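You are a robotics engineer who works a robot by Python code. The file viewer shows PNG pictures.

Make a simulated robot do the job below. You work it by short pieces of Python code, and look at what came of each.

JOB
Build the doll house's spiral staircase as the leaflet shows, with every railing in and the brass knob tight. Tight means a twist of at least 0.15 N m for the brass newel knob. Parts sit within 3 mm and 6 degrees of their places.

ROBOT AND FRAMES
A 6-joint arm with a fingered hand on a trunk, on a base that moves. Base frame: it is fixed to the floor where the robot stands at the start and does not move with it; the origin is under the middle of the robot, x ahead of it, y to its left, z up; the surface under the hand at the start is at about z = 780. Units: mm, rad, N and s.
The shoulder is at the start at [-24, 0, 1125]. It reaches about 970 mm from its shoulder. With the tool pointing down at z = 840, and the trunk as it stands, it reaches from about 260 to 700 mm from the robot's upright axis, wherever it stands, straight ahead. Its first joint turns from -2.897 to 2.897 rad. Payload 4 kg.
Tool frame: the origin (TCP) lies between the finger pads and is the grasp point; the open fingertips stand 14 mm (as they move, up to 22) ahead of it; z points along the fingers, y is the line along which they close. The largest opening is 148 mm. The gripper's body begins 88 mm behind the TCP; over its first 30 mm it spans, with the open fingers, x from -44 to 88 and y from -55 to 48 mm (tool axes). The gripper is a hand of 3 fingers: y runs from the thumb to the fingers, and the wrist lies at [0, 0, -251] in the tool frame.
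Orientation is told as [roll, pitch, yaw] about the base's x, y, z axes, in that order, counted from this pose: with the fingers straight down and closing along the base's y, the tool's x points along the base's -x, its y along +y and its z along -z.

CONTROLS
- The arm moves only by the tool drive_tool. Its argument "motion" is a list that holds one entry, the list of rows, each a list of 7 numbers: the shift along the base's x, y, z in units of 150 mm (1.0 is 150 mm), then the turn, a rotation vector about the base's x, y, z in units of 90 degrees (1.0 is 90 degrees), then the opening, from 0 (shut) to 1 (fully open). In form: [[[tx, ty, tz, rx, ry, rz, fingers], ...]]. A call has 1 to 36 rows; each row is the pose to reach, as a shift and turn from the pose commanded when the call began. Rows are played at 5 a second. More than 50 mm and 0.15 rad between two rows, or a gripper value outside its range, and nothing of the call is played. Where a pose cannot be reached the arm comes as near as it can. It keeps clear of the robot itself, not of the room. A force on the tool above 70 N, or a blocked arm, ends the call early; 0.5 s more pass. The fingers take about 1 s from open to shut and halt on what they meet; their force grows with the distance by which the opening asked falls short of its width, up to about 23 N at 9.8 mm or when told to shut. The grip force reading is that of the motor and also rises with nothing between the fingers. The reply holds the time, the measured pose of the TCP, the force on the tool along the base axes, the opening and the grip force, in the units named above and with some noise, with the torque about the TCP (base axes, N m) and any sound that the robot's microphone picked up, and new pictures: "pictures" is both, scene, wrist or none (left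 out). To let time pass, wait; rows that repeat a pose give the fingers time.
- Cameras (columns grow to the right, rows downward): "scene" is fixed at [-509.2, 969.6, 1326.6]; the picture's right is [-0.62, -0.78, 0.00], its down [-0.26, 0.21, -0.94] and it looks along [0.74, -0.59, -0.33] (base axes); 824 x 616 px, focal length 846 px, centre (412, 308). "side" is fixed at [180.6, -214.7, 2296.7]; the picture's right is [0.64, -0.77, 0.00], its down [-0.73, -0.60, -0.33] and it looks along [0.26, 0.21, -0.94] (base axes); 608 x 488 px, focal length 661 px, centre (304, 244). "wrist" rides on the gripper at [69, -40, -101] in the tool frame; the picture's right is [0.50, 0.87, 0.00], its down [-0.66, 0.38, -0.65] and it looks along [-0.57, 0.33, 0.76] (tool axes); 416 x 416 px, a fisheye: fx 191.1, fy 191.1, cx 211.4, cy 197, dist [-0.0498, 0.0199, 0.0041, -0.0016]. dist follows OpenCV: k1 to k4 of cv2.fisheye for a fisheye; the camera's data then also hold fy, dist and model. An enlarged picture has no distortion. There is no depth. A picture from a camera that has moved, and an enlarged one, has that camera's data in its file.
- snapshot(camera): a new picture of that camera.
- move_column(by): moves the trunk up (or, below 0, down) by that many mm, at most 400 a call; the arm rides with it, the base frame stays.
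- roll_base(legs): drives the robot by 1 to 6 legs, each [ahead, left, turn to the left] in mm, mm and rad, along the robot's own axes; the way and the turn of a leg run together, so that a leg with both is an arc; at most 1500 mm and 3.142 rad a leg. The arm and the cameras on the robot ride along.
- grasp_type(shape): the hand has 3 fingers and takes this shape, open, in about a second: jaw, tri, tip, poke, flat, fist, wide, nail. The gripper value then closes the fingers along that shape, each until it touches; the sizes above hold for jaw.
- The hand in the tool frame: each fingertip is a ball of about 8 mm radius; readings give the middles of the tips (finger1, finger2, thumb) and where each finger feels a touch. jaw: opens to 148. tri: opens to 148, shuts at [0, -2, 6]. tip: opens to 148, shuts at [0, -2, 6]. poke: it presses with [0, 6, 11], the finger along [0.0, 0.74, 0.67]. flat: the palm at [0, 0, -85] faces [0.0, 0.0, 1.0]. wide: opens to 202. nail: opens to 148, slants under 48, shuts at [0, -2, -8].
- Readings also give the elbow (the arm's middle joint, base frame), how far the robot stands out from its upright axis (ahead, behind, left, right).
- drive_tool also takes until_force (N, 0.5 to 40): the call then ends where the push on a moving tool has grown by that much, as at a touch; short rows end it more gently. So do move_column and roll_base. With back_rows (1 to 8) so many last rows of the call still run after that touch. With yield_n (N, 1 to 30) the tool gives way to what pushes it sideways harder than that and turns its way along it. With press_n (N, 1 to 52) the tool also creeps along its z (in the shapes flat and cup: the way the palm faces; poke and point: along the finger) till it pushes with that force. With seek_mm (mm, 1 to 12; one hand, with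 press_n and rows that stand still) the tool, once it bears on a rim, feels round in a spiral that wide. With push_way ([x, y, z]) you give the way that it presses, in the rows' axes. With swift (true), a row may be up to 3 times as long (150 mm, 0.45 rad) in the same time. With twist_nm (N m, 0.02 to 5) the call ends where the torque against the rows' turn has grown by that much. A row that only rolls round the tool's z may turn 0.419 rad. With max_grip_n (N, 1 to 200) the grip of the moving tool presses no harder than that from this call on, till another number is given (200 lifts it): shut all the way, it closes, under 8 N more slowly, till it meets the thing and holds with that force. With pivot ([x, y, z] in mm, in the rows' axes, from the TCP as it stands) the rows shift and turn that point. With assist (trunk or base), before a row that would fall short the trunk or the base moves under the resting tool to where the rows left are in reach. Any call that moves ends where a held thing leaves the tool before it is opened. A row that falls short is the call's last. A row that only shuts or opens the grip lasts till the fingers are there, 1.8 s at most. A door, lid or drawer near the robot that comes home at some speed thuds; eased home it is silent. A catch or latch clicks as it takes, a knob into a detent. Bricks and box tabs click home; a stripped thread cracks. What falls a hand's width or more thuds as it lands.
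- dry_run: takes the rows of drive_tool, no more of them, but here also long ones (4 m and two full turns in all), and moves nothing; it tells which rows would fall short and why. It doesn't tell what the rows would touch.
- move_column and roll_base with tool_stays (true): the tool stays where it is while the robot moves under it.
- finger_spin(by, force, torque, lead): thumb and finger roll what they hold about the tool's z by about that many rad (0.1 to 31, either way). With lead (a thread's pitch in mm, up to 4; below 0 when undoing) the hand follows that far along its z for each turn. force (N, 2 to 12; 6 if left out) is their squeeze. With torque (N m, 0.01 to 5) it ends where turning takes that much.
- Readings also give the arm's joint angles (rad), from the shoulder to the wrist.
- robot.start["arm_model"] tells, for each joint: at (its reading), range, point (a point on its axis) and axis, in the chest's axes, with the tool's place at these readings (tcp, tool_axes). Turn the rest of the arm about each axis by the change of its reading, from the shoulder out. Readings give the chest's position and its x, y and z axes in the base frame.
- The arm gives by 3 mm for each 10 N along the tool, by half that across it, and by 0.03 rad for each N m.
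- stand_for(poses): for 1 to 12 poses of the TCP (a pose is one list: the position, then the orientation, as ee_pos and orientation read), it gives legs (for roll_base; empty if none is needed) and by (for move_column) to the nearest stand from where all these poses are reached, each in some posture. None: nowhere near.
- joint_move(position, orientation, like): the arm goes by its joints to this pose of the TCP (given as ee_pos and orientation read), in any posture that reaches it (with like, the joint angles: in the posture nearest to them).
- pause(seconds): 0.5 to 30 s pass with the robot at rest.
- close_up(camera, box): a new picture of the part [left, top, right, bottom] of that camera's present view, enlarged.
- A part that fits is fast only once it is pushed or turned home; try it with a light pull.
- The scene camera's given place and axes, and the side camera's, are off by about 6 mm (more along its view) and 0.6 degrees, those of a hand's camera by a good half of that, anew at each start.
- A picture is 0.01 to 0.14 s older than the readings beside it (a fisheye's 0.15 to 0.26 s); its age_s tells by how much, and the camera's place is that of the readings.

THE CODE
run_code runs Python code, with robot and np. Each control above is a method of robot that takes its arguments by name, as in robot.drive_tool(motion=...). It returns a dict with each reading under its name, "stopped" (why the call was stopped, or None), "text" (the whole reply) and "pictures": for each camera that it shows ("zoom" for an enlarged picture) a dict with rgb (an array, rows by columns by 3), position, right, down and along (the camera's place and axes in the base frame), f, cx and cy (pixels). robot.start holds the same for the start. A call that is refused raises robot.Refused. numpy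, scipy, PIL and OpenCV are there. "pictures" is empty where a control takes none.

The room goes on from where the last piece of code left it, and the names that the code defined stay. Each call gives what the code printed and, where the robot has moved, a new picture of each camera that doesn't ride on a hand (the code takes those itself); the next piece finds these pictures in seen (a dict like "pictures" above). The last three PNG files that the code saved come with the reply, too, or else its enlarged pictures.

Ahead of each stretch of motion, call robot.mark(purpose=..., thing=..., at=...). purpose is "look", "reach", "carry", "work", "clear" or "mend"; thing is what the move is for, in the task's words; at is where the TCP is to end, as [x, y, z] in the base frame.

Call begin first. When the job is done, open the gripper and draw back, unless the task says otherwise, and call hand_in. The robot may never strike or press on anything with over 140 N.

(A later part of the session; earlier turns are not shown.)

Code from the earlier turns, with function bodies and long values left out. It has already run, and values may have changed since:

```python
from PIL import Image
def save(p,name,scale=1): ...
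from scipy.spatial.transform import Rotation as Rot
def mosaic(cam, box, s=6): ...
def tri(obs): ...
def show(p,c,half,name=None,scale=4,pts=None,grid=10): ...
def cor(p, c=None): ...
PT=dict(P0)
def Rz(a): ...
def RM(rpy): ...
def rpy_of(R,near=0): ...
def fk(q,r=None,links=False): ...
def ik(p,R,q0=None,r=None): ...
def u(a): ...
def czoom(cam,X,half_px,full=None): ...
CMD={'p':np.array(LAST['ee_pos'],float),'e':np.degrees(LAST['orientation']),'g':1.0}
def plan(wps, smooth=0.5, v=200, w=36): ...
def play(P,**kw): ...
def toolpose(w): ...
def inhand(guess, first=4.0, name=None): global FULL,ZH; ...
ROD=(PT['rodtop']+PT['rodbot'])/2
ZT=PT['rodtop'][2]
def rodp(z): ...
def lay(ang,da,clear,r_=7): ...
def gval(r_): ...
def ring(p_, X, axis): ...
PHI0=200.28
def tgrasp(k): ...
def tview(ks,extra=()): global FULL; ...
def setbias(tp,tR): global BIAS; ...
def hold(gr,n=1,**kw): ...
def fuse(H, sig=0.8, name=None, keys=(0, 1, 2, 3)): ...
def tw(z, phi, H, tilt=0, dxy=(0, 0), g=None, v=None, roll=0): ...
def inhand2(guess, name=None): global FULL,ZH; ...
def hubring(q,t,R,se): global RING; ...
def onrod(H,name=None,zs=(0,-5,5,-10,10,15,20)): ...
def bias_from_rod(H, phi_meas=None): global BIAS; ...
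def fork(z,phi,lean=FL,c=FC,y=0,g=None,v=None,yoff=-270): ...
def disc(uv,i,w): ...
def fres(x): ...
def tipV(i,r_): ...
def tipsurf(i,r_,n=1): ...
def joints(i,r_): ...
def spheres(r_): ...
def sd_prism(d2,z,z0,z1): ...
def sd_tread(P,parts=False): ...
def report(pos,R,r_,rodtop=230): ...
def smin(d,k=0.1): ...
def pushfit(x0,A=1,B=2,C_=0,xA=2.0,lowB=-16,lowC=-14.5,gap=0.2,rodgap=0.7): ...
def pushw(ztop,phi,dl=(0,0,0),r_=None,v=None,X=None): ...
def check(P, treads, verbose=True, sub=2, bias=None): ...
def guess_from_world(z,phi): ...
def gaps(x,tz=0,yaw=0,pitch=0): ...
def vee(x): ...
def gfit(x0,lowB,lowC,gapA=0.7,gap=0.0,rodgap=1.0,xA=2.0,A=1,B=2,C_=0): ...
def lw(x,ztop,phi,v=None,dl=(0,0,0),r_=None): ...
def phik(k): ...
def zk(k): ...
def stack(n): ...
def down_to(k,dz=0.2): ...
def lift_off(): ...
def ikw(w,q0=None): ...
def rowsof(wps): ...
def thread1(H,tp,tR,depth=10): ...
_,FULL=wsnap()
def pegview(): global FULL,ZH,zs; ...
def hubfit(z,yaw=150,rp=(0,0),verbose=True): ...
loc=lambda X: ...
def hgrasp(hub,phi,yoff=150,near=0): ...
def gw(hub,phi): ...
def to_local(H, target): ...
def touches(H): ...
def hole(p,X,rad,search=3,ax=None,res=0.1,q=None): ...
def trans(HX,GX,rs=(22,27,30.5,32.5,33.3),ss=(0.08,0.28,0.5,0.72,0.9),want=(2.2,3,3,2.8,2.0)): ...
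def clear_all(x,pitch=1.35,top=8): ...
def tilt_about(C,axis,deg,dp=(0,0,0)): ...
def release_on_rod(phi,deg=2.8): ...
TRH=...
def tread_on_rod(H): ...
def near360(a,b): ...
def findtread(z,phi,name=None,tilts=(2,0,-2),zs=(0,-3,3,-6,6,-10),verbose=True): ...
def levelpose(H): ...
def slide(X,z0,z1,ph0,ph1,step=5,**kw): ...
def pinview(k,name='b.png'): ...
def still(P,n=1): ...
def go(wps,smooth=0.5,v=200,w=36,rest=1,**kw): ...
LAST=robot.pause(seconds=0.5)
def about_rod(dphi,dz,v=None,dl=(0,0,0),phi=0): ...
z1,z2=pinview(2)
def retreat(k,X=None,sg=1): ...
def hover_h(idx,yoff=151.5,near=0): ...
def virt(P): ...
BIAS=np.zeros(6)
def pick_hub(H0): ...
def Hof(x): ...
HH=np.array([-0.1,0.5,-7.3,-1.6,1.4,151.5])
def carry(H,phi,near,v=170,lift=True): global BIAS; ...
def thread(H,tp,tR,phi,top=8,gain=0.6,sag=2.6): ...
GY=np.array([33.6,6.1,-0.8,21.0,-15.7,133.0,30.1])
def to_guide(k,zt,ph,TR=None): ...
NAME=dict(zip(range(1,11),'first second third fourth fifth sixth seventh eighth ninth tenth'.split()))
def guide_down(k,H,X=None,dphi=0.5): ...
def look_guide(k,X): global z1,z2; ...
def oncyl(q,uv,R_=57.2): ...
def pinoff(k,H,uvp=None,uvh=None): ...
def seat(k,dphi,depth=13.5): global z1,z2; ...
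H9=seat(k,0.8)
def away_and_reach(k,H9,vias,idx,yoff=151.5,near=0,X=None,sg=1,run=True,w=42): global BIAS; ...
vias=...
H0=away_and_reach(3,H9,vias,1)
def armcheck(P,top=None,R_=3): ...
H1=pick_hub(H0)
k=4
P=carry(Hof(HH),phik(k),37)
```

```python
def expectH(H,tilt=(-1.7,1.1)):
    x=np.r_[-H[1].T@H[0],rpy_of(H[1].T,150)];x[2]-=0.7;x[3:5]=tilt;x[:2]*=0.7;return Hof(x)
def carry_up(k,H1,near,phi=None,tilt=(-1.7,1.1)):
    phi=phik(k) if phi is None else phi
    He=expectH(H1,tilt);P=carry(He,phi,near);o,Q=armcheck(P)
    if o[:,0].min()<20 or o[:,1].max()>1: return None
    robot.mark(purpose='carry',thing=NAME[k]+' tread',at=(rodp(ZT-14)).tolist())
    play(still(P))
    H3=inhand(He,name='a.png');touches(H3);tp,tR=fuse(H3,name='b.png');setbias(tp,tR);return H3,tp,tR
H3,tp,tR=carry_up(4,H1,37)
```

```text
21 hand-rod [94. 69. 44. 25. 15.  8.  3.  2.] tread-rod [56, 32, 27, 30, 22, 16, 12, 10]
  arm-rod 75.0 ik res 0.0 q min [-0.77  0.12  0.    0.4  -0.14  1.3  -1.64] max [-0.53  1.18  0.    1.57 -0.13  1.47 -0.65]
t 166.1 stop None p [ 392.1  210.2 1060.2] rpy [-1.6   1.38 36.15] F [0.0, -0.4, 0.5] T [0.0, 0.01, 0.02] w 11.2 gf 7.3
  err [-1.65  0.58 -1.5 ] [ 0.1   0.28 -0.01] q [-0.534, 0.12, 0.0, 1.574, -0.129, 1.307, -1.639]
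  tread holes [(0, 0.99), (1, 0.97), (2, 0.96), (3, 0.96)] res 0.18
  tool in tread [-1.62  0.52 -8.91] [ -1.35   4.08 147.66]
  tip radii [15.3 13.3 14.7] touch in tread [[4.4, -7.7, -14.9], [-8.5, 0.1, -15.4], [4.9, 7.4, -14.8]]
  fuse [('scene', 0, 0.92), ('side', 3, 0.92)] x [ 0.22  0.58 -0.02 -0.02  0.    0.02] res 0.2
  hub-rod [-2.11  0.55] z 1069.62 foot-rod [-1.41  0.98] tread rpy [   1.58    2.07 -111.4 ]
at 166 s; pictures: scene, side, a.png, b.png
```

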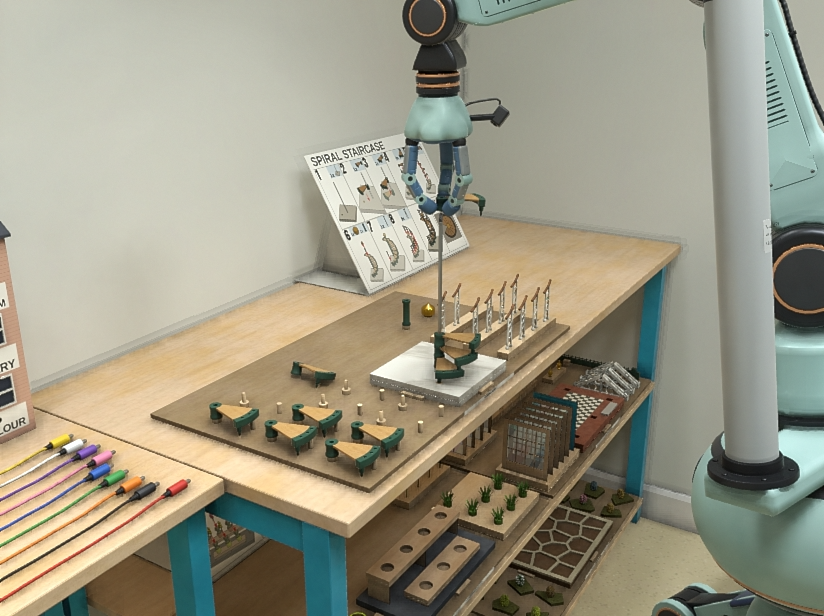

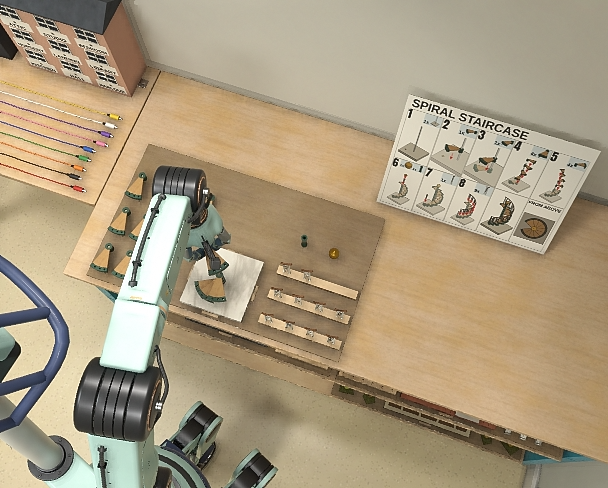

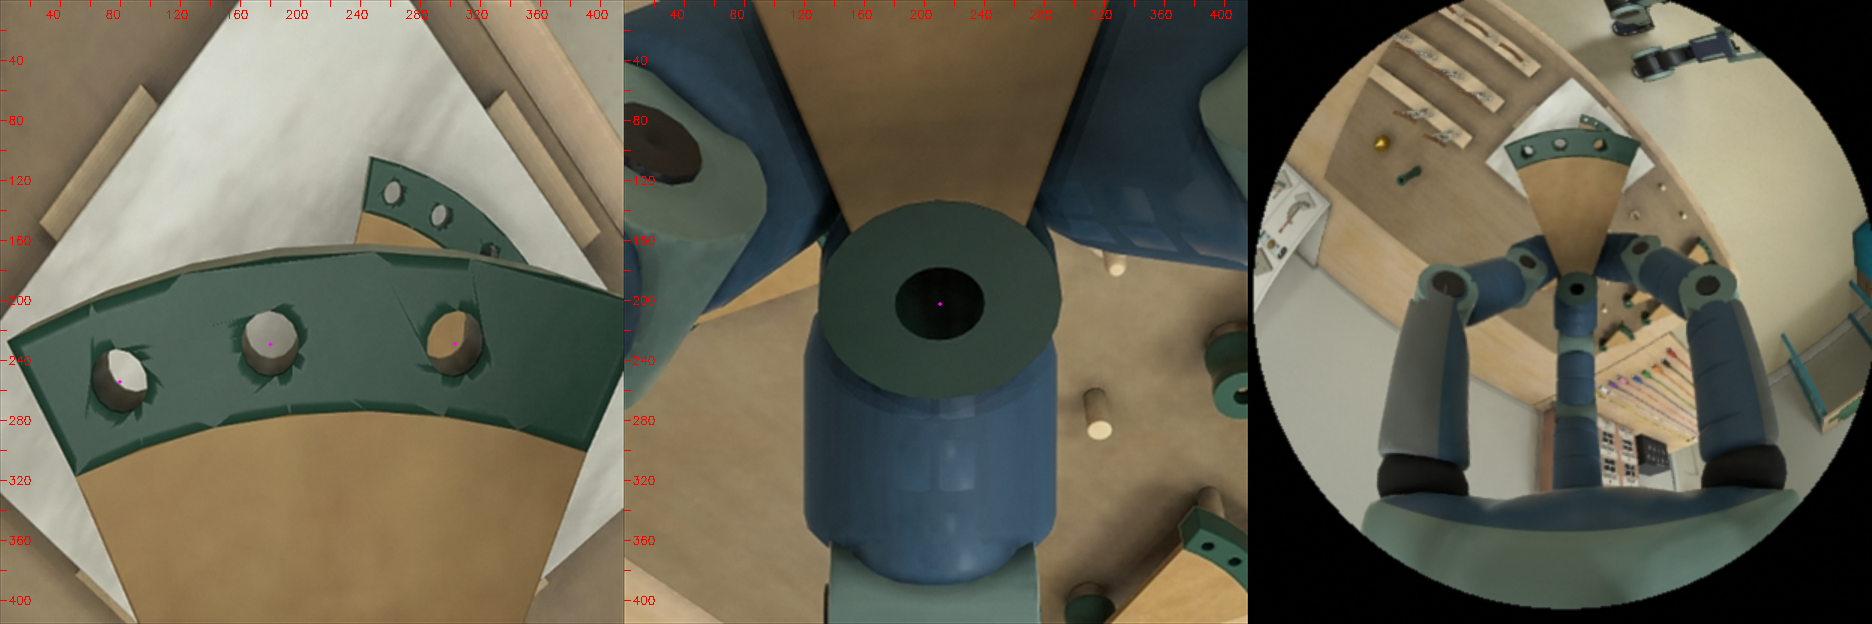

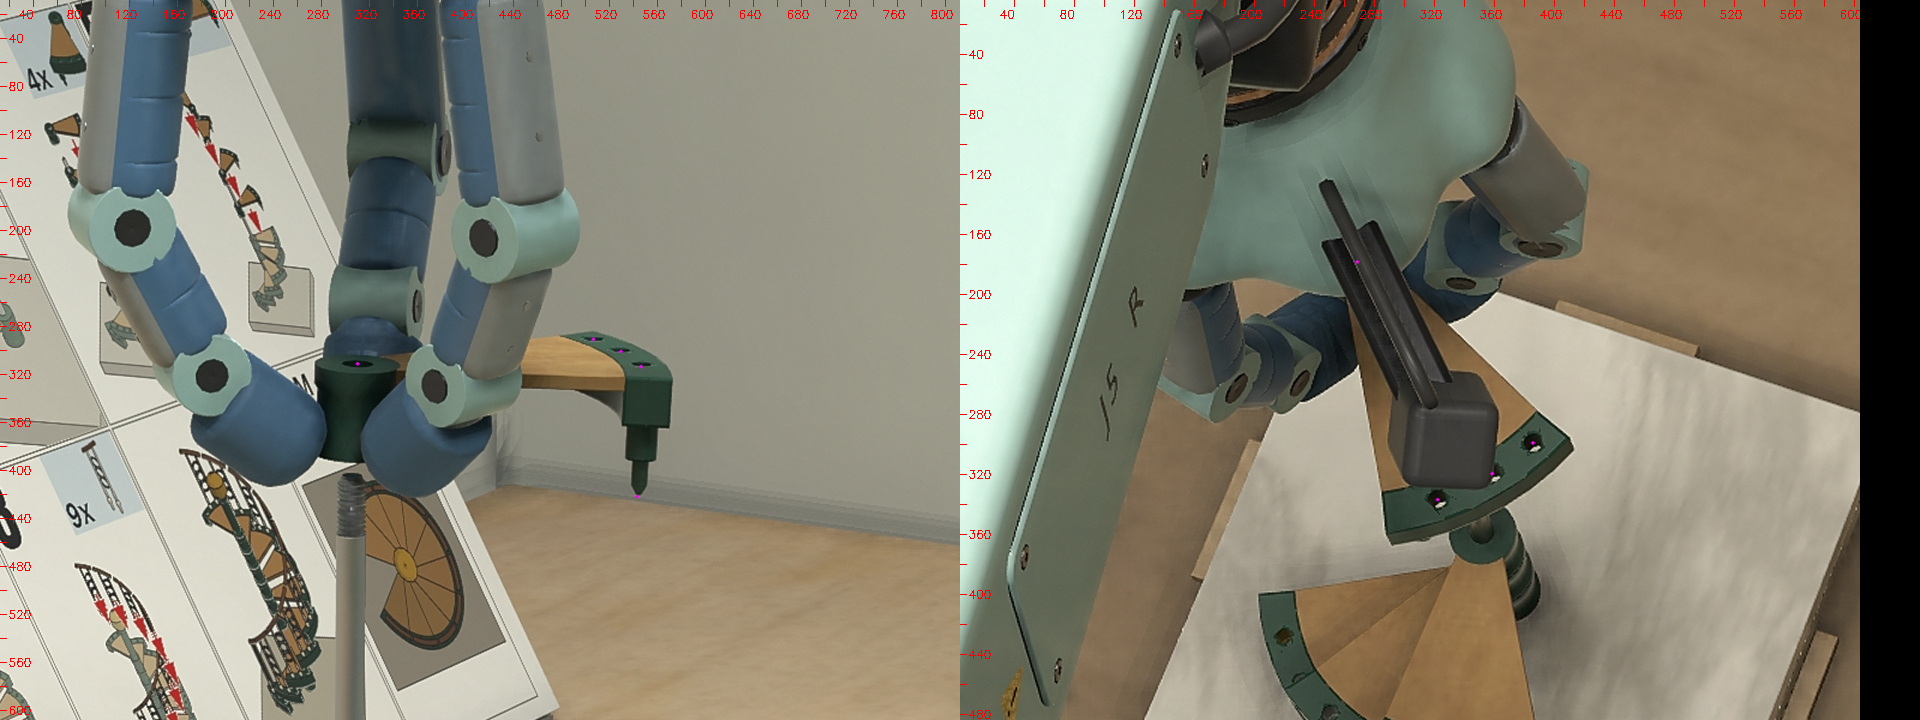

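```python
def recentre(H,tp,tR,phi,gain=0.7,zfoot=3.0,level=True):
    hub=tp+tR@H[0];Rt=tR@H[1];foot=hub-18*Rt[:,2]
    Q=(Rz(phi)@Rt.T) if level else np.eye(3)
    tp2=foot+Q@(tp-foot)+(rodp(ZT+zfoot)-foot)*[gain,gain,1]
    e=rpy_of(Q@RM(CMD['e']),CMD['e'][2])
    go([(CMD['p']+tp2-tp,e,0,10)],0.2,w=12)
    H=inhand(H,name='a.png');tp,tR=fuse(H,name='b.png');setbias(tp,tR);return H,tp,tR
H3,tp,tR=recentre(H3,tp,tR,phik(4))
```

```text
t 167.1 stop None p [ 394.   208.8 1058.6] rpy [-1.55  3.95 32.95] F [-0.6, -0.2, -0.5] T [-0.02, 0.01, 0.06] w 11.2 gf 7.1
  err [-1.17 -0.29 -1.  ] [-0.07  0.26  0.04] q [-0.531, 0.154, 0.0, 1.536, -0.127, 1.358, -1.59]
  tread holes [(0, 0.99), (1, 0.97), (2, 0.95), (3, 0.96)] res 0.29
  tool in tread [-1.63  0.46 -8.84] [ -1.08   4.12 147.66]
  fuse [('scene', 0, 0.88), ('side', 1, 0.95), ('side', 2, 0.91), ('side', 3, 0.95)] x [ 0.49  0.47 -0.28  0.    0.01 -0.01] res 0.3
  hub-rod [-0.32 -0.22] z 1067.3 foot-rod [-0.18 -0.29] tread rpy [   0.51   -0.02 -114.7 ]
at 167 s; pictures: scene, side, a.png, b.png
```

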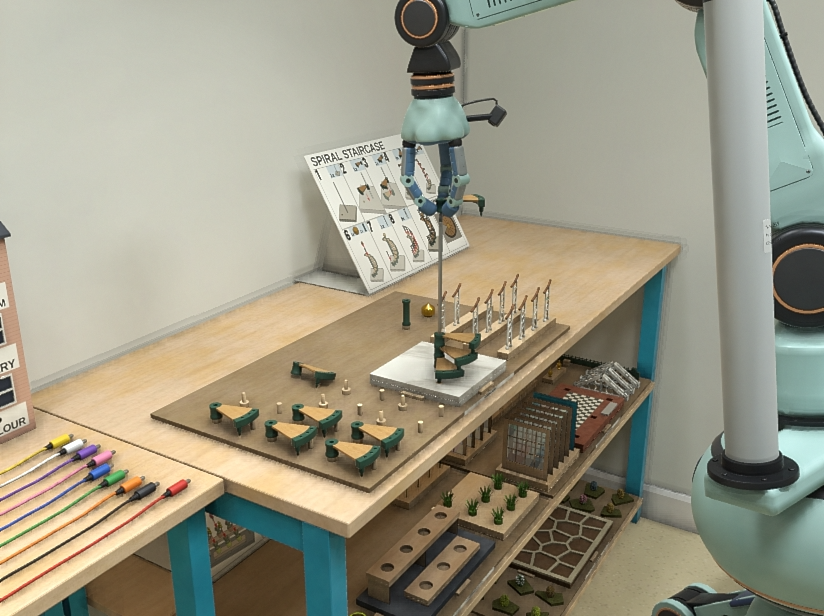

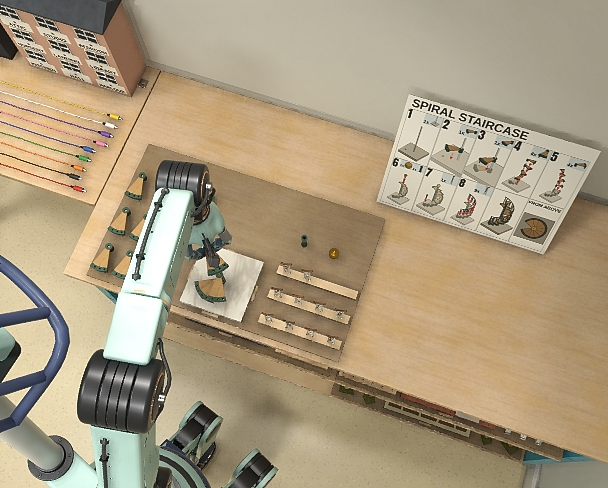

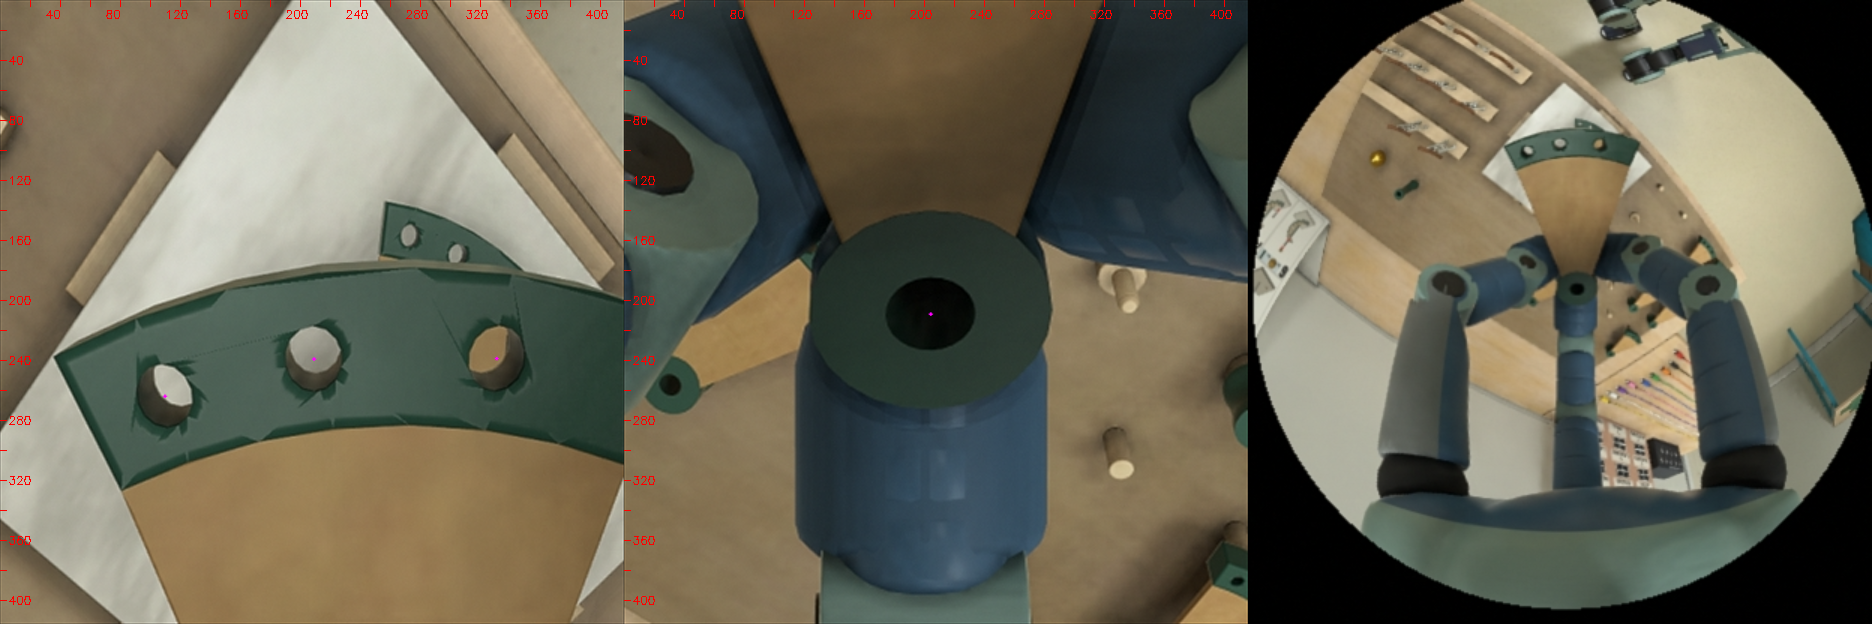

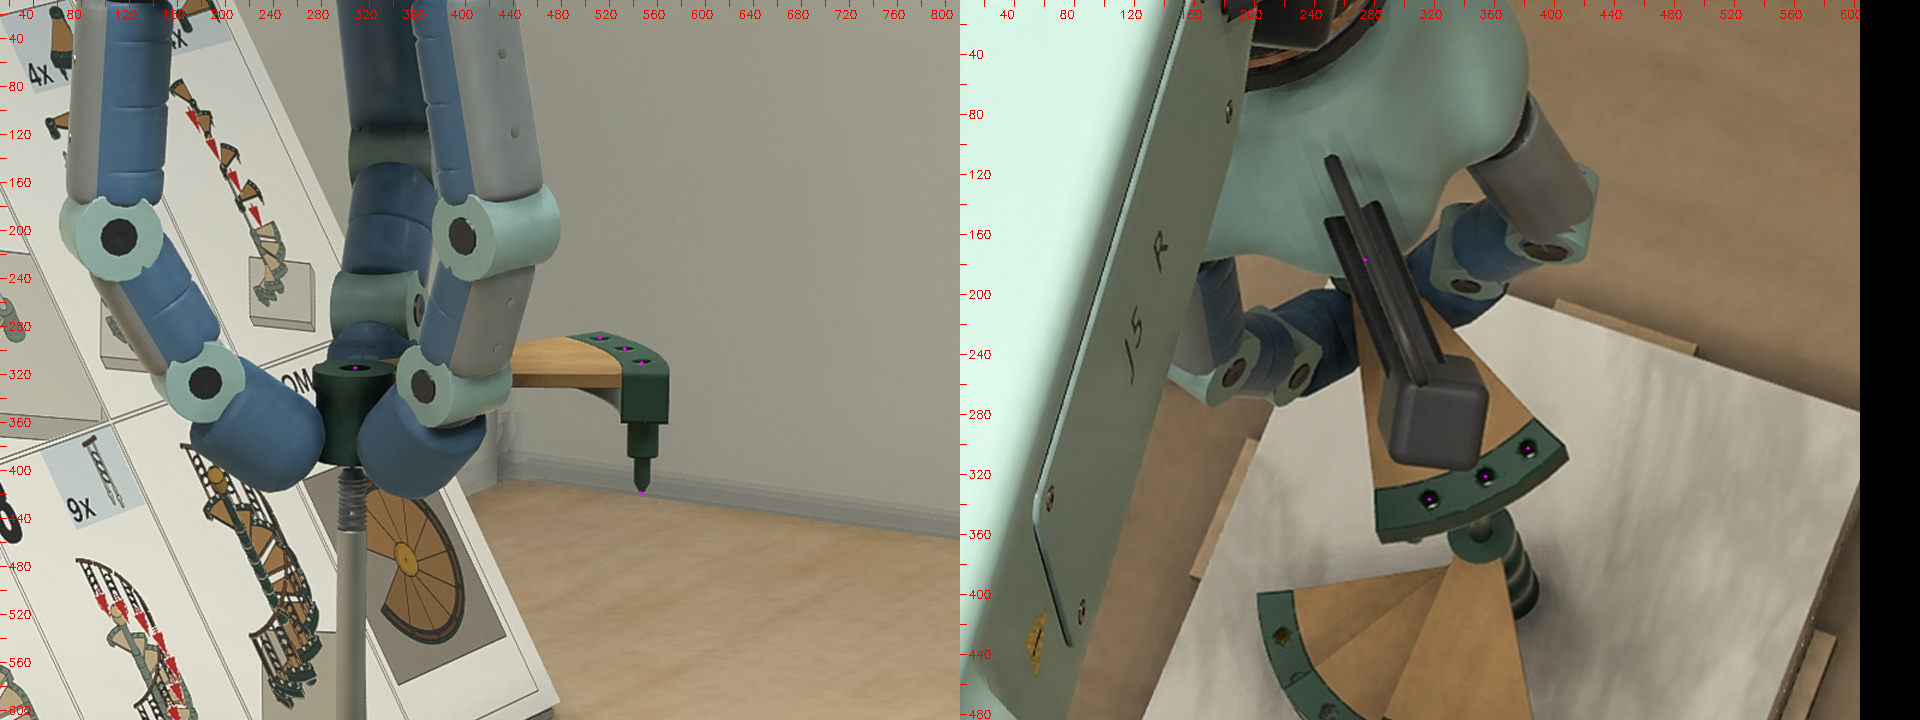

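```python
def thread(H,tp,tR,phi,top=8,gain=0.0,sag=2.6):
    hub=tp+tR@H[0];Rt=tR@H[1];foot=hub-18*Rt[:,2];d=(ROD-foot)*[1,1,0]*gain;h=foot[2]-ZT;p=CMD['p'].copy();e=CMD['e'].copy()
    pit=Rot.from_matrix(Rt).as_euler('xyz',degrees=True)[1]
    p2,e2=tilt_about(p-[0,0,1.5],u(phi+90),sag-pit)
    wps=[(p+d-[0,0,h+4],e,0,14),(p+d-[0,0,h+18+top-6],e,0,24),(p2+d-[0,0,h+18+top],e2,0,16)]
    r=go(wps,0.2,until_force=5.5,rest=0)
    H=inhand2(H);touches(H);tp,tR=toolpose(FULL);print('hub',tp+tR@H[0]-np.r_[ROD[:2],ZT],Rot.from_matrix(tR@H[1]).as_euler('xyz',degrees=True))
    return H,r['stopped'] is None
def small(name,f=0.6):
    im=Image.open(name);im.resize((int(im.width*f),int(im.height*f)),Image.LANCZOS).save(name)
def thread_and_cage(k,H3,tp,tR,phi=None,X=None,TR=None,gain=0.0):
    phi=phik(k) if phi is None else phi;X=GY if X is None else X
    H4,ok=thread(H3,tp,tR,phi,gain=gain)
    if not ok: return H4
    zt,ph=tread_on_rod(H4);ph=near360(ph,phi)
    to_guide(k,zt,ph,TR)
    H6=findtread(zt-1.5,ph,'a.png');small('a.png');x=levelpose(H6);x[5]=near360(x[5],X[5]);print(x,x-X[:6]);return H6
TRH[-1]=np.r_[GY[:6]+[0.9,0,-0.6,0,0,0],33.8]
H6=thread_and_cage(4,H3,tp,tR)
```

```text
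t 169.4 stop None p [ 394.9  208.5 1030.6] rpy [-0.11  1.38 33.17] F [-2.6, -1.1, -0.1] T [0.0, 0.05, -0.04] w 13.1 gf 7.9
  err [-0.24 -0.53 -0.3 ] [-0.04 -0.11  0.2 ] q [-0.508, 0.143, 0.0, 1.63, -0.101, 1.229, -1.613]
  feats [1, 2, 3, 0] res 0.45 tool in tread [-1.24  0.52 -9.42] [  0.33   3.15 148.88]
  tip radii [14.1 12.3 14.7] touch in tread [[3.9, -7.2, -15.1], [-9.4, -0.1, -14.5], [3.6, 7.7, -16.0]]
hub [ 1.34 -0.47 -6.66] [   1.34    1.26 -115.82]
  bias [-1.03  0.43 -0.32 -0.09 -0.11  0.05]
t 172.4 stop None p [ 383.6  175.  1038.1] rpy [ 20.91 -15.53  17.3 ] F [0.8, -0.2, 0.2] T [0.0, -0.02, 0.04] w 50.5 gf 0.0
  err [-0.98  0.58 -0.18] [-0.17  0.07  0.18] q [-0.206, -0.091, 0.0, 1.974, 0.457, 0.897, -1.981]
  feats [1, 2, 3, 0] res 0.46 tool in tread [33.45  5.54  0.47] [ 19.6  -14.17 133.18]
  tread at [   1.28   -0.98 1038.76] [   0.23    1.97 -115.6 ]
[ 33.76   5.5   -0.67  20.93 -15.69 132.83] [ 0.16 -0.6   0.13 -0.07  0.01 -0.17]
at 172 s; pictures: scene, side, a.png
```

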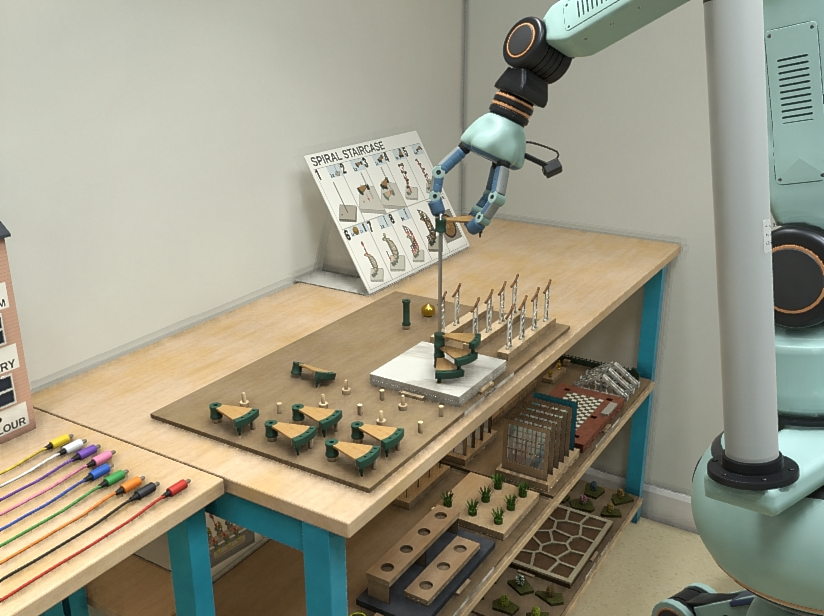

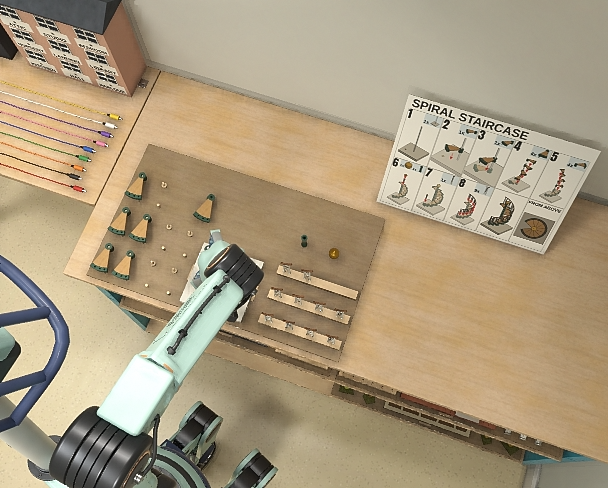

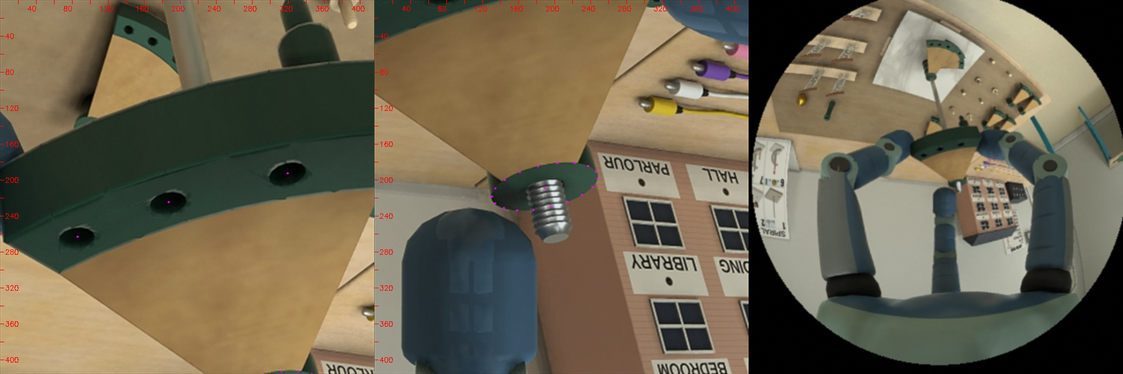

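```python
S1=mosaic('scene',(395,268,575,368));T1=mosaic('side',(250,228,370,352))
show(S1,(S1['rgb'].shape[1]/2,300),(S1['rgb'].shape[1]/2,300),'a.png',1.7,None,50)
show(T1,(360,372),(360,372),'b.png',1.7,None,50)
```

```text
at 172 s; pictures: a.png, b.png
```

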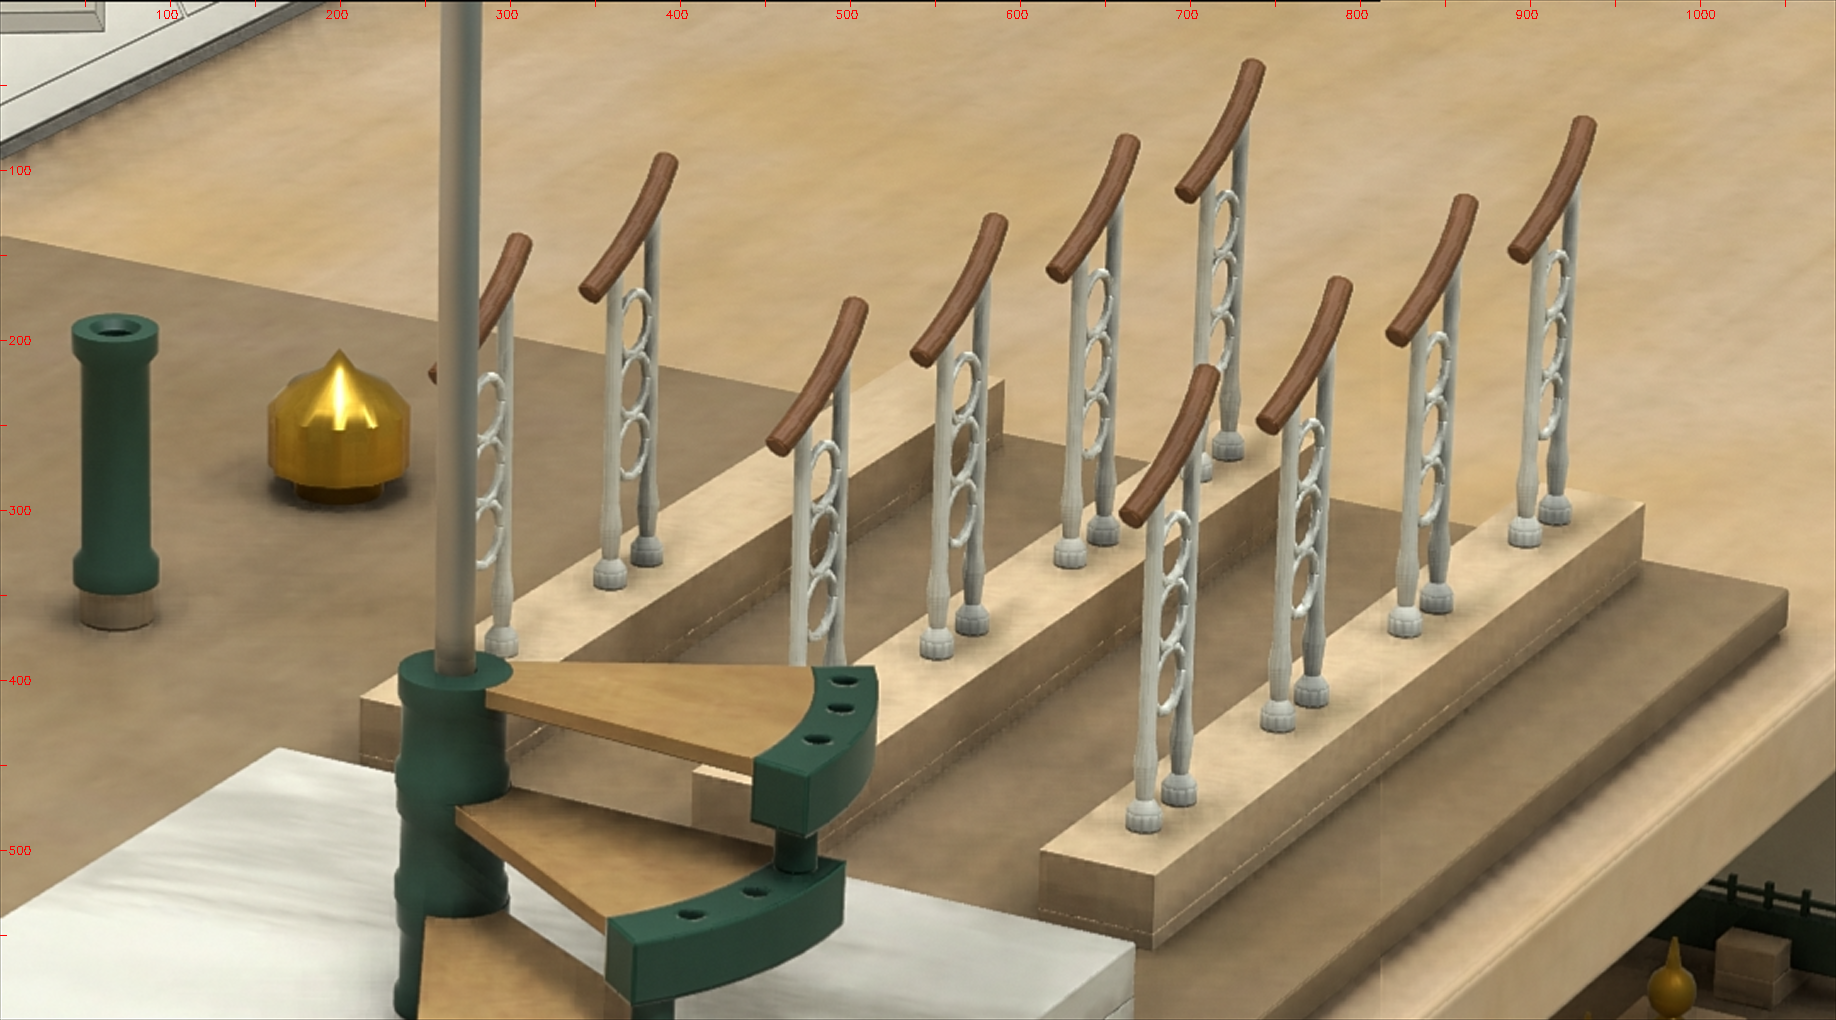

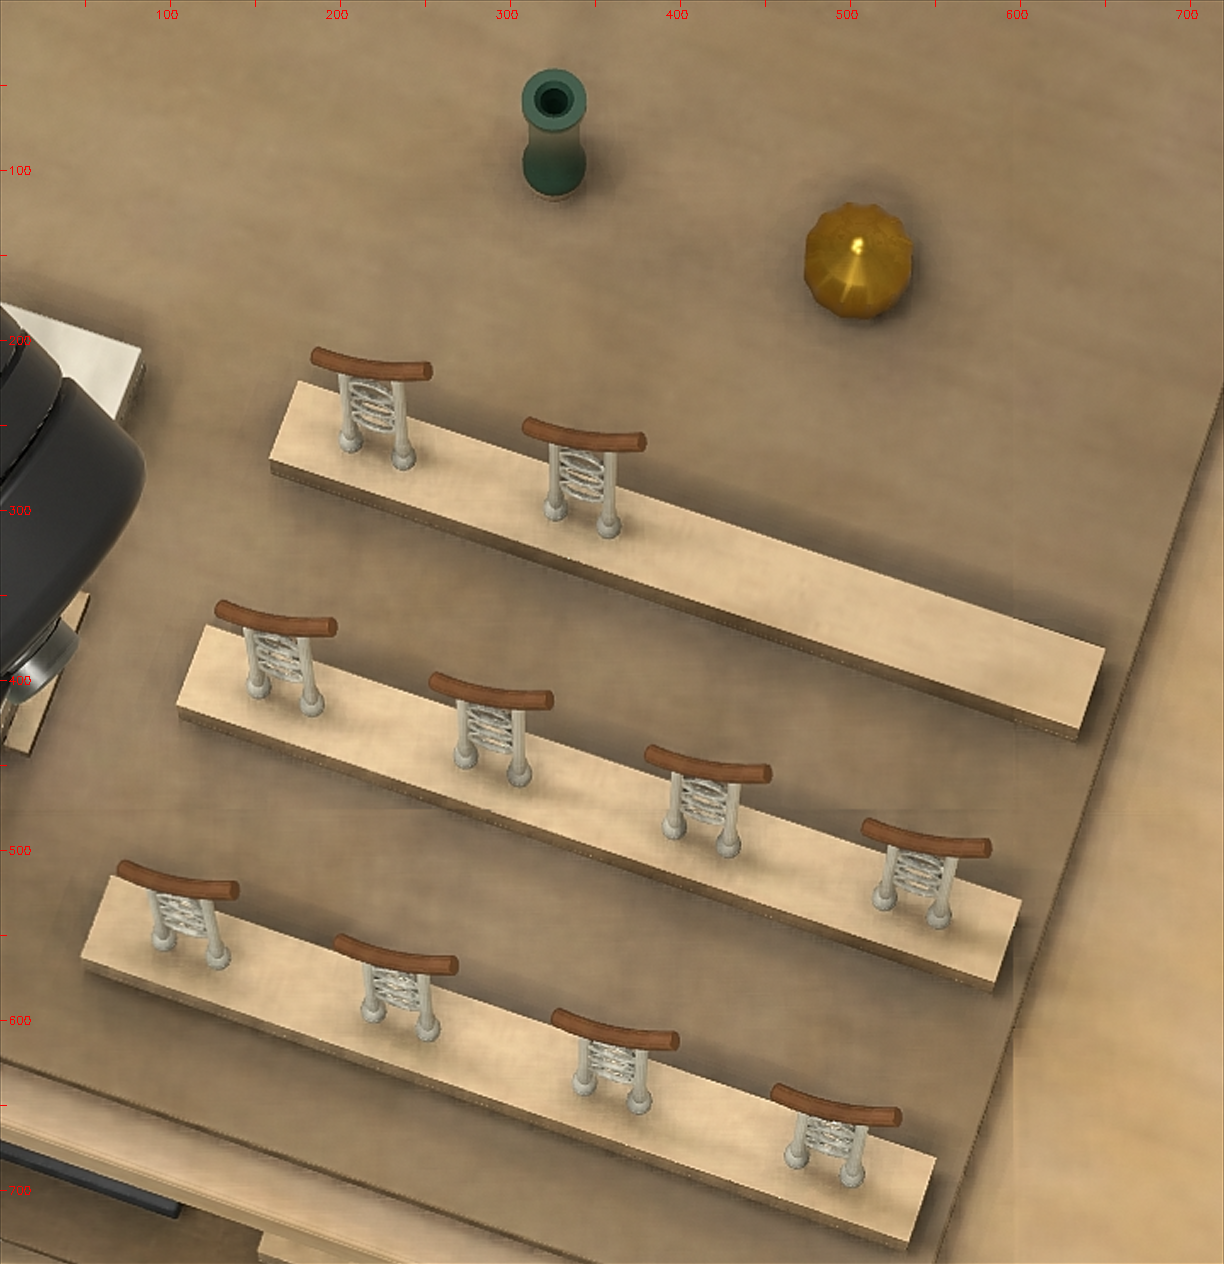

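```python
SC={'F0':[(1132,518),(1208,372),(1143,816),(1179,790)],'F1':[(1268,426),(1340,284),(1278,716),(1311,691)],'F2':[(1398,338),(1466,202),(1405,622),(1437,598)],'F3':[(1519,254),(1584,123),(1525,532),(1555,510)],
'M0':[(777,447),(856,304),None,None],'M1':[(922,357),(996,220),(937,644),(973,619)],'M2':[(1057,273),(1128,141),(1070,553),(1103,530)],'M3':[(1186,194),(1253,66),None,(1228,445)],'B0':[None,(520,240),None,(502,641)],'B1':[(590,294),(666,160),(610,574),(647,551)]}
SD={'F0':[(121,867),(234,890),(163,939),(218,957)],'F1':[(337,941),(453,965),(373,1010),(428,1028)],'F2':[(555,1016),(674,1041),(584,1083),(639,1101)],'F3':[(774,1091),(896,1116),(796,1156),(852,1174)],
'M0':[(219,608),(331,627),(258,687),(312,704)],'M1':[(433,681),(548,700),(465,757),(519,774)],'M2':[(648,753),(767,773),(674,827),(728,845)],'M3':[(865,826),(986,847),(884,898),(939,916)],'B0':[(314,355),(427,370),(350,441),(403,458)],'B1':[(526,425),(641,441),(555,509),(608,526)]}
qS,qT=cor(S1),cor(T1);RP={}
for n in SC:
    RP[n]=[None if a is None else tri([(qS,np.array(a)/1.7),(qT,np.array(b)/1.7)]) for a,b in zip(SC[n],SD[n])]
    print(n,[None if r_ is None else (r_[0].round(1).tolist(),round(float(r_[1][0]),1)) for r_ in RP[n]])
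SLV=tri([(qS,np.array([115,327])/1.7),(qT,np.array([554,100])/1.7)]);KNB=tri([(qS,np.array([340,349])/1.7),(qT,np.array([858,243])/1.7)]);print(SLV,KNB)
```

```text
F0 [([387.4, 76.6, 857.4], 0.2), ([396.9, 51.3, 873.3], 0.0), ([388.7, 69.5, 804.9], 0.3), ([393.4, 57.2, 804.8], 0.2)]
F1 [([404.8, 29.6, 857.2], 0.2), ([414.3, 4.4, 873.3], 0.1), ([406.2, 22.4, 804.9], 0.2), ([410.9, 10.2, 804.8], 0.1)]
F2 [([422.1, -17.5, 857.2], 0.2), ([431.6, -42.7, 873.1], 0.1), ([423.6, -24.7, 804.8], 0.2), ([428.1, -36.9, 804.8], 0.1)]
F3 [([439.4, -64.4, 857.4], 0.1), ([449.0, -89.5, 873.3], 0.0), ([440.8, -71.6, 804.9], 0.2), ([445.5, -83.9, 804.8], 0.1)]
M0 [([445.7, 98.1, 857.3], 0.1), ([455.1, 73.0, 873.4], 0.1), None, None]
M1 [([463.0, 50.9, 857.5], 0.0), ([472.6, 26.0, 873.4], 0.1), ([464.4, 43.9, 804.8], 0.3), ([469.0, 31.7, 805.0], 0.1)]
M2 [([480.4, 4.0, 857.4], 0.0), ([490.1, -21.1, 873.3], 0.1), ([482.0, -3.2, 804.8], 0.2), ([486.5, -15.3, 804.9], 0.2)]
M3 [([497.8, -43.0, 857.3], 0.1), ([507.4, -67.9, 873.3], 0.1), None, ([503.9, -62.4, 804.9], 0.2)]
B0 [None, ([513.7, 94.5, 873.4], 0.0), None, ([509.9, 100.2, 805.0], 0.2)]
B1 [([521.5, 72.6, 857.3], 0.2), ([531.1, 47.5, 873.3], 0.0), ([522.8, 65.4, 804.9], 0.3), ([527.3, 53.3, 804.9], 0.2)]
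(array([589.33, 120.36, 843.02]), [np.float64(0.17127366289284654), np.float64(0.17127366289281706)]) (array([614.53,  49.91, 816.69]), [np.float64(0.550938567964354), np.float64(0.5509385679643046)])
at 172 s; pictures: none, as the robot has not moved
```

```python
RDIR=np.array([17.37,-47.03,0]);RPERP=np.array([58.32,21.5,0]);RM0=np.array([391.05,63.35,804.85])
RAIL={n:RM0+int(n[1])*RDIR+'FMB'.index(n[0])*RPERP for n in SC}
print({n:(RAIL[n]-(RP[n][2][0]+RP[n][3][0])/2).round(1).tolist() for n in RAIL if RP[n][2] is not None})
lo=np.mean([RP[n][0][0]-RAIL[n] for n in RAIL if RP[n][0] is not None],0);hi=np.mean([RP[n][1][0]-RAIL[n] for n in RAIL],0);fd=np.mean([RP[n][3][0]-RP[n][2][0] for n in RAIL if RP[n][2] is not None],0)
print(lo,hi,fd,np.degrees(np.arctan2(fd[1],fd[0])))
RAILPTS=np.r_[np.linspace(lo,hi,8),np.linspace(-fd/2,-fd/2+[0,0,55],8),np.linspace(fd/2,fd/2+[0,0,63],8)]
RGONE=set()
def handpts(s,bias=np.zeros(6),st=7):
    R=RM(s[3:6]+bias[3:]);r_=s[6]*74+8 if s[6]>0.02 else 14
    V=np.concatenate([tipsurf(i,r_)[::st] for i in range(3)]);C,rad=spheres(r_)
    return np.r_[V,C]@R.T+s[:3]+bias[:3],np.r_[np.zeros(len(V)),rad]
from scipy.spatial import cKDTree
def railclear(P,skip=()):
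    T=cKDTree(np.concatenate([RAIL[n]+RAILPTS for n in RAIL if n not in RGONE and n not in skip]));out=[]
    for s in P: A,rad=handpts(s);out.append((T.query(A)[0]-rad).min()-2.5)
    return np.array(out)
for kk in (4,5,6,7): print(kk,railclear(rowsof([lw(GY,zk(kk),phik(kk))]+retreat(kk))).round(0))
H8=guide_down(4,H6);small('a.png');small('b.png',0.75);d=pinoff(4,H8)
```

```text
{'F0': [-0.0, 0.0, 0.0], 'F1': [-0.2, 0.0, 0.0], 'F2': [-0.0, 0.1, 0.0], 'F3': [-0.0, 0.0, -0.0], 'M1': [0.0, 0.0, -0.0], 'M2': [-0.1, 0.0, 0.0], 'B1': [-0.0, -0.0, -0.0]}
[-3.68 13.23 52.5 ] [  5.88 -11.85  68.46] [  4.6  -12.18   0.02] -69.32210406072812
4 [40. 41. 52. 49.]
5 [51. 48. 59. 58.]
6 [78. 76. 86. 84.]
7 [ 88.  87. 100. 108.]
  bias [-1.12  1.32 -0.18 -0.16 -0.09  0.11]
t 176.2 stop stopped in row 13: the held thing left the tool; the commanded pose is now the measured one p [384.4 174.5 982.4] rpy [ 20.91 -15.53  18.85] F [0.3, 0.1, 0.1] T [0.02, 0.01, 0.04] w 44.8 gf 0.1
t: 176.2
ee_pos: [384.4, 174.5, 982.4]
orientation: [0.365, -0.271, 0.329]
force: [0.3, 0.1, 0.1]
torque: [0.02, 0.01, 0.04]
grip_width: 44.8
gripper_force: 0.1
shape: jaw
fingertips: [[26.1, 15.6, 5.5], [-26.0, 14.6, 5.8], [-0.6, -29.7, 6.7]]
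joint angles: [-0.194, -0.012, 0.0, 2.053, 0.531, 0.777, -2.122]
elbow: [63.9, 7.8, 1390.0]
joints allow a turn about the tool's z of: [5.061, -0.873]
trunk
None
  feats [1, 2, 3, 0] res 0.75 tool in tread [33.31  6.26  3.32] [ 21.35 -15.47 131.89]
  tread at [  0.41  -0.3  977.55] [   0.33   -0.34 -113.17]
[ 33.24   6.19   3.56  20.85 -15.49 132.02] [-0.36  0.09  4.36 -0.15  0.21 -0.98]
  0 gap -0.5 at [ 42.3 -16.1  -2.1] rod 34.24 low -13.0
  1 gap 4.44 at [ 1.7 10.4  3.9] rod 1.82 low 2.7
  2 gap -0.77 at [57.6 20.4 -8. ] rod 54.77 low -21.5
  rod clearance: fingers 8.1 body 28.8
  hole px [200.1 237.2] 0.99
  pin px [273.  500.8] pin-hole (radial,tangential,up) [-0.05  1.8  91.51] by model [-0.6   1.57 90.93]
at 176 s; pictures: scene, side, a.png, b.png
```

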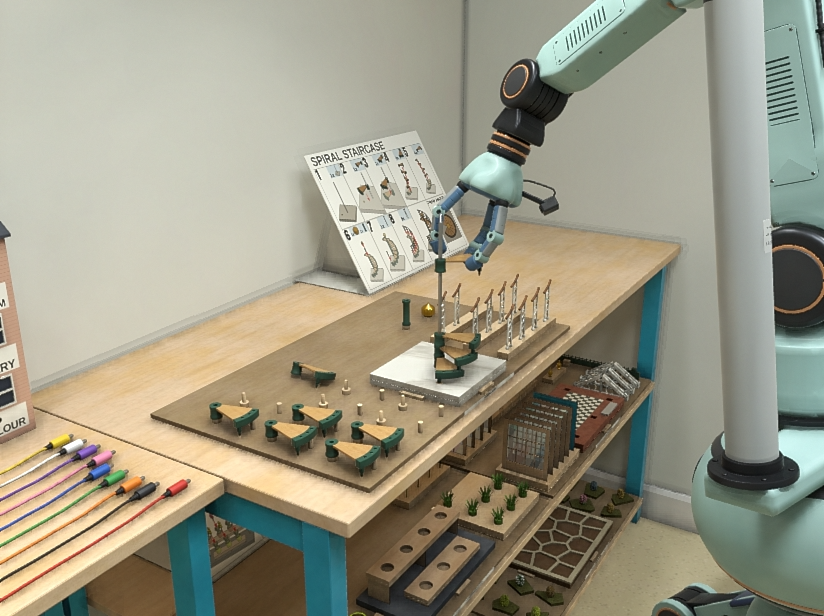

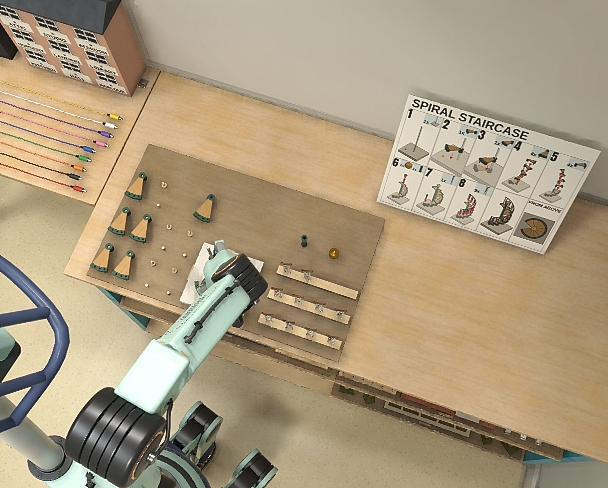

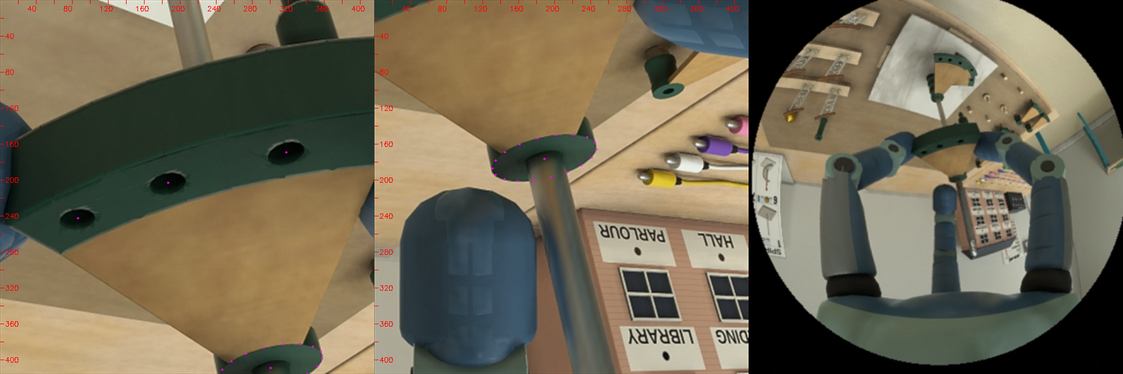

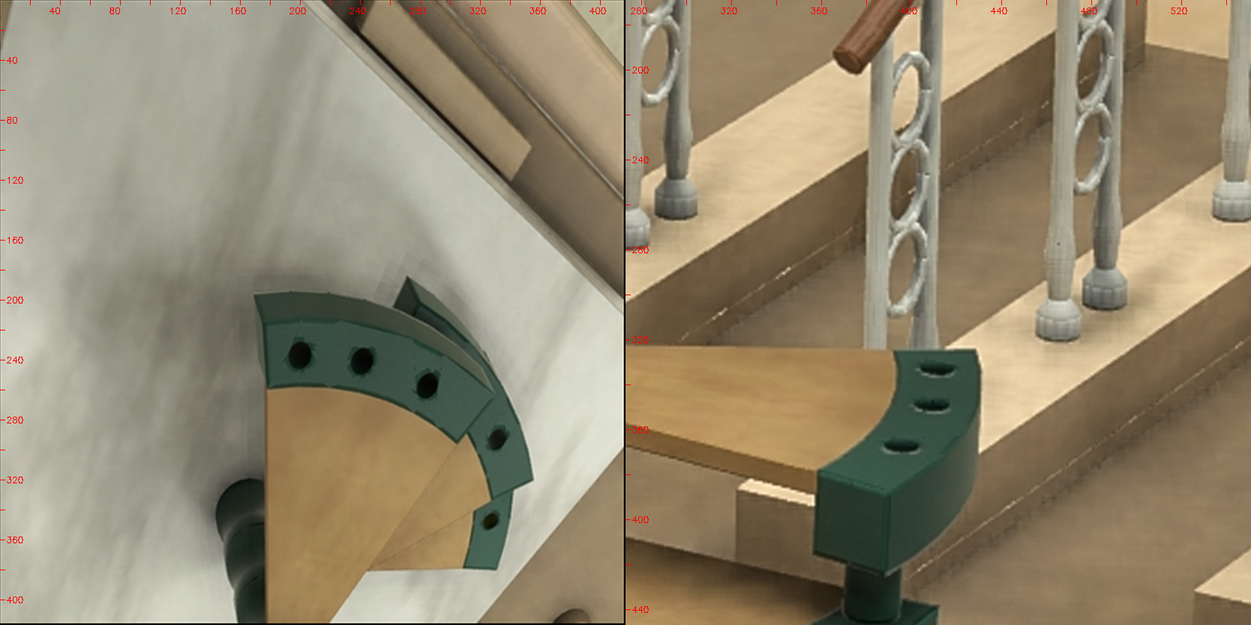

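```python
def resume(k,H,X=None,dl=(0.5,0,0)):
    X=GY if X is None else X
    x=levelpose(H);x[5]=near360(x[5],X[5]);zt,ph=tread_on_rod(H);ph=near360(ph,phik(k));Xn=np.r_[x+np.r_[dl,0,0,0],X[6]];z1_=zk(k)+11
    n=max(2,int(np.ceil((zt-z1_-8)/7)));zz=np.r_[zt-2,np.linspace(zt-6,z1_+2.5,n),z1_,z1_,z1_]
    ws=[lw(Xn,z,ph+(phik(k)-ph)*min(1,(zt-z)/30)) for z in zz]
    r=play(np.array([np.r_[w[0],w[1],CMD['g']] for w in ws]),until_force=5)
    H=look_guide(k,X);small('a.png');small('b.png',0.75);return H
H8=resume(4,H8);d=pinoff(4,H8)
```

```text
bias [ 1.29  1.07 -0.65 -0.06  0.04 -0.  ]
t 180.5 stop None p [384.8 173.7 893.4] rpy [ 20.97 -15.47  17.36] F [-0.1, 0.7, -0.3] T [-0.01, -0.02, 0.0] w 44.6 gf 0.0
  err [ 1.49 -0.55 -1.67] [0.06 0.06 0.04] q [-0.188, 0.136, 0.0, 2.161, 0.724, 0.56, -2.346]
  feats [1, 2, 3, 0] res 0.17 tool in tread [33.34  7.06 -3.15] [ 20.11 -14.14 133.92]
  tread at [  1.82   0.14 896.98] [   0.38    1.51 -116.31]
[ 33.48   7.02  -3.98  20.96 -15.46 133.69] [-0.12  0.92 -3.18 -0.04  0.24  0.69]
  0 gap 0.15 at [ 42.9 -16.9  -2.9] rod 39.24 low -19.2
  1 gap -1.16 at [ 0.7  7.3 -1.4] rod 1.63 low -4.7
  2 gap 1.94 at [57.6 23.2 -9.5] rod None low -27.4
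  rod clearance: fingers 8.0 body 26.0
  hole px [172.4 212.4] 0.96
  pin px [198.9 273.5] pin-hole (radial,tangential,up) [ 0.02 -0.93 10.68] by model [-2.18 -1.82  8.57]
at 181 s; pictures: scene, side, a.png, b.png
```

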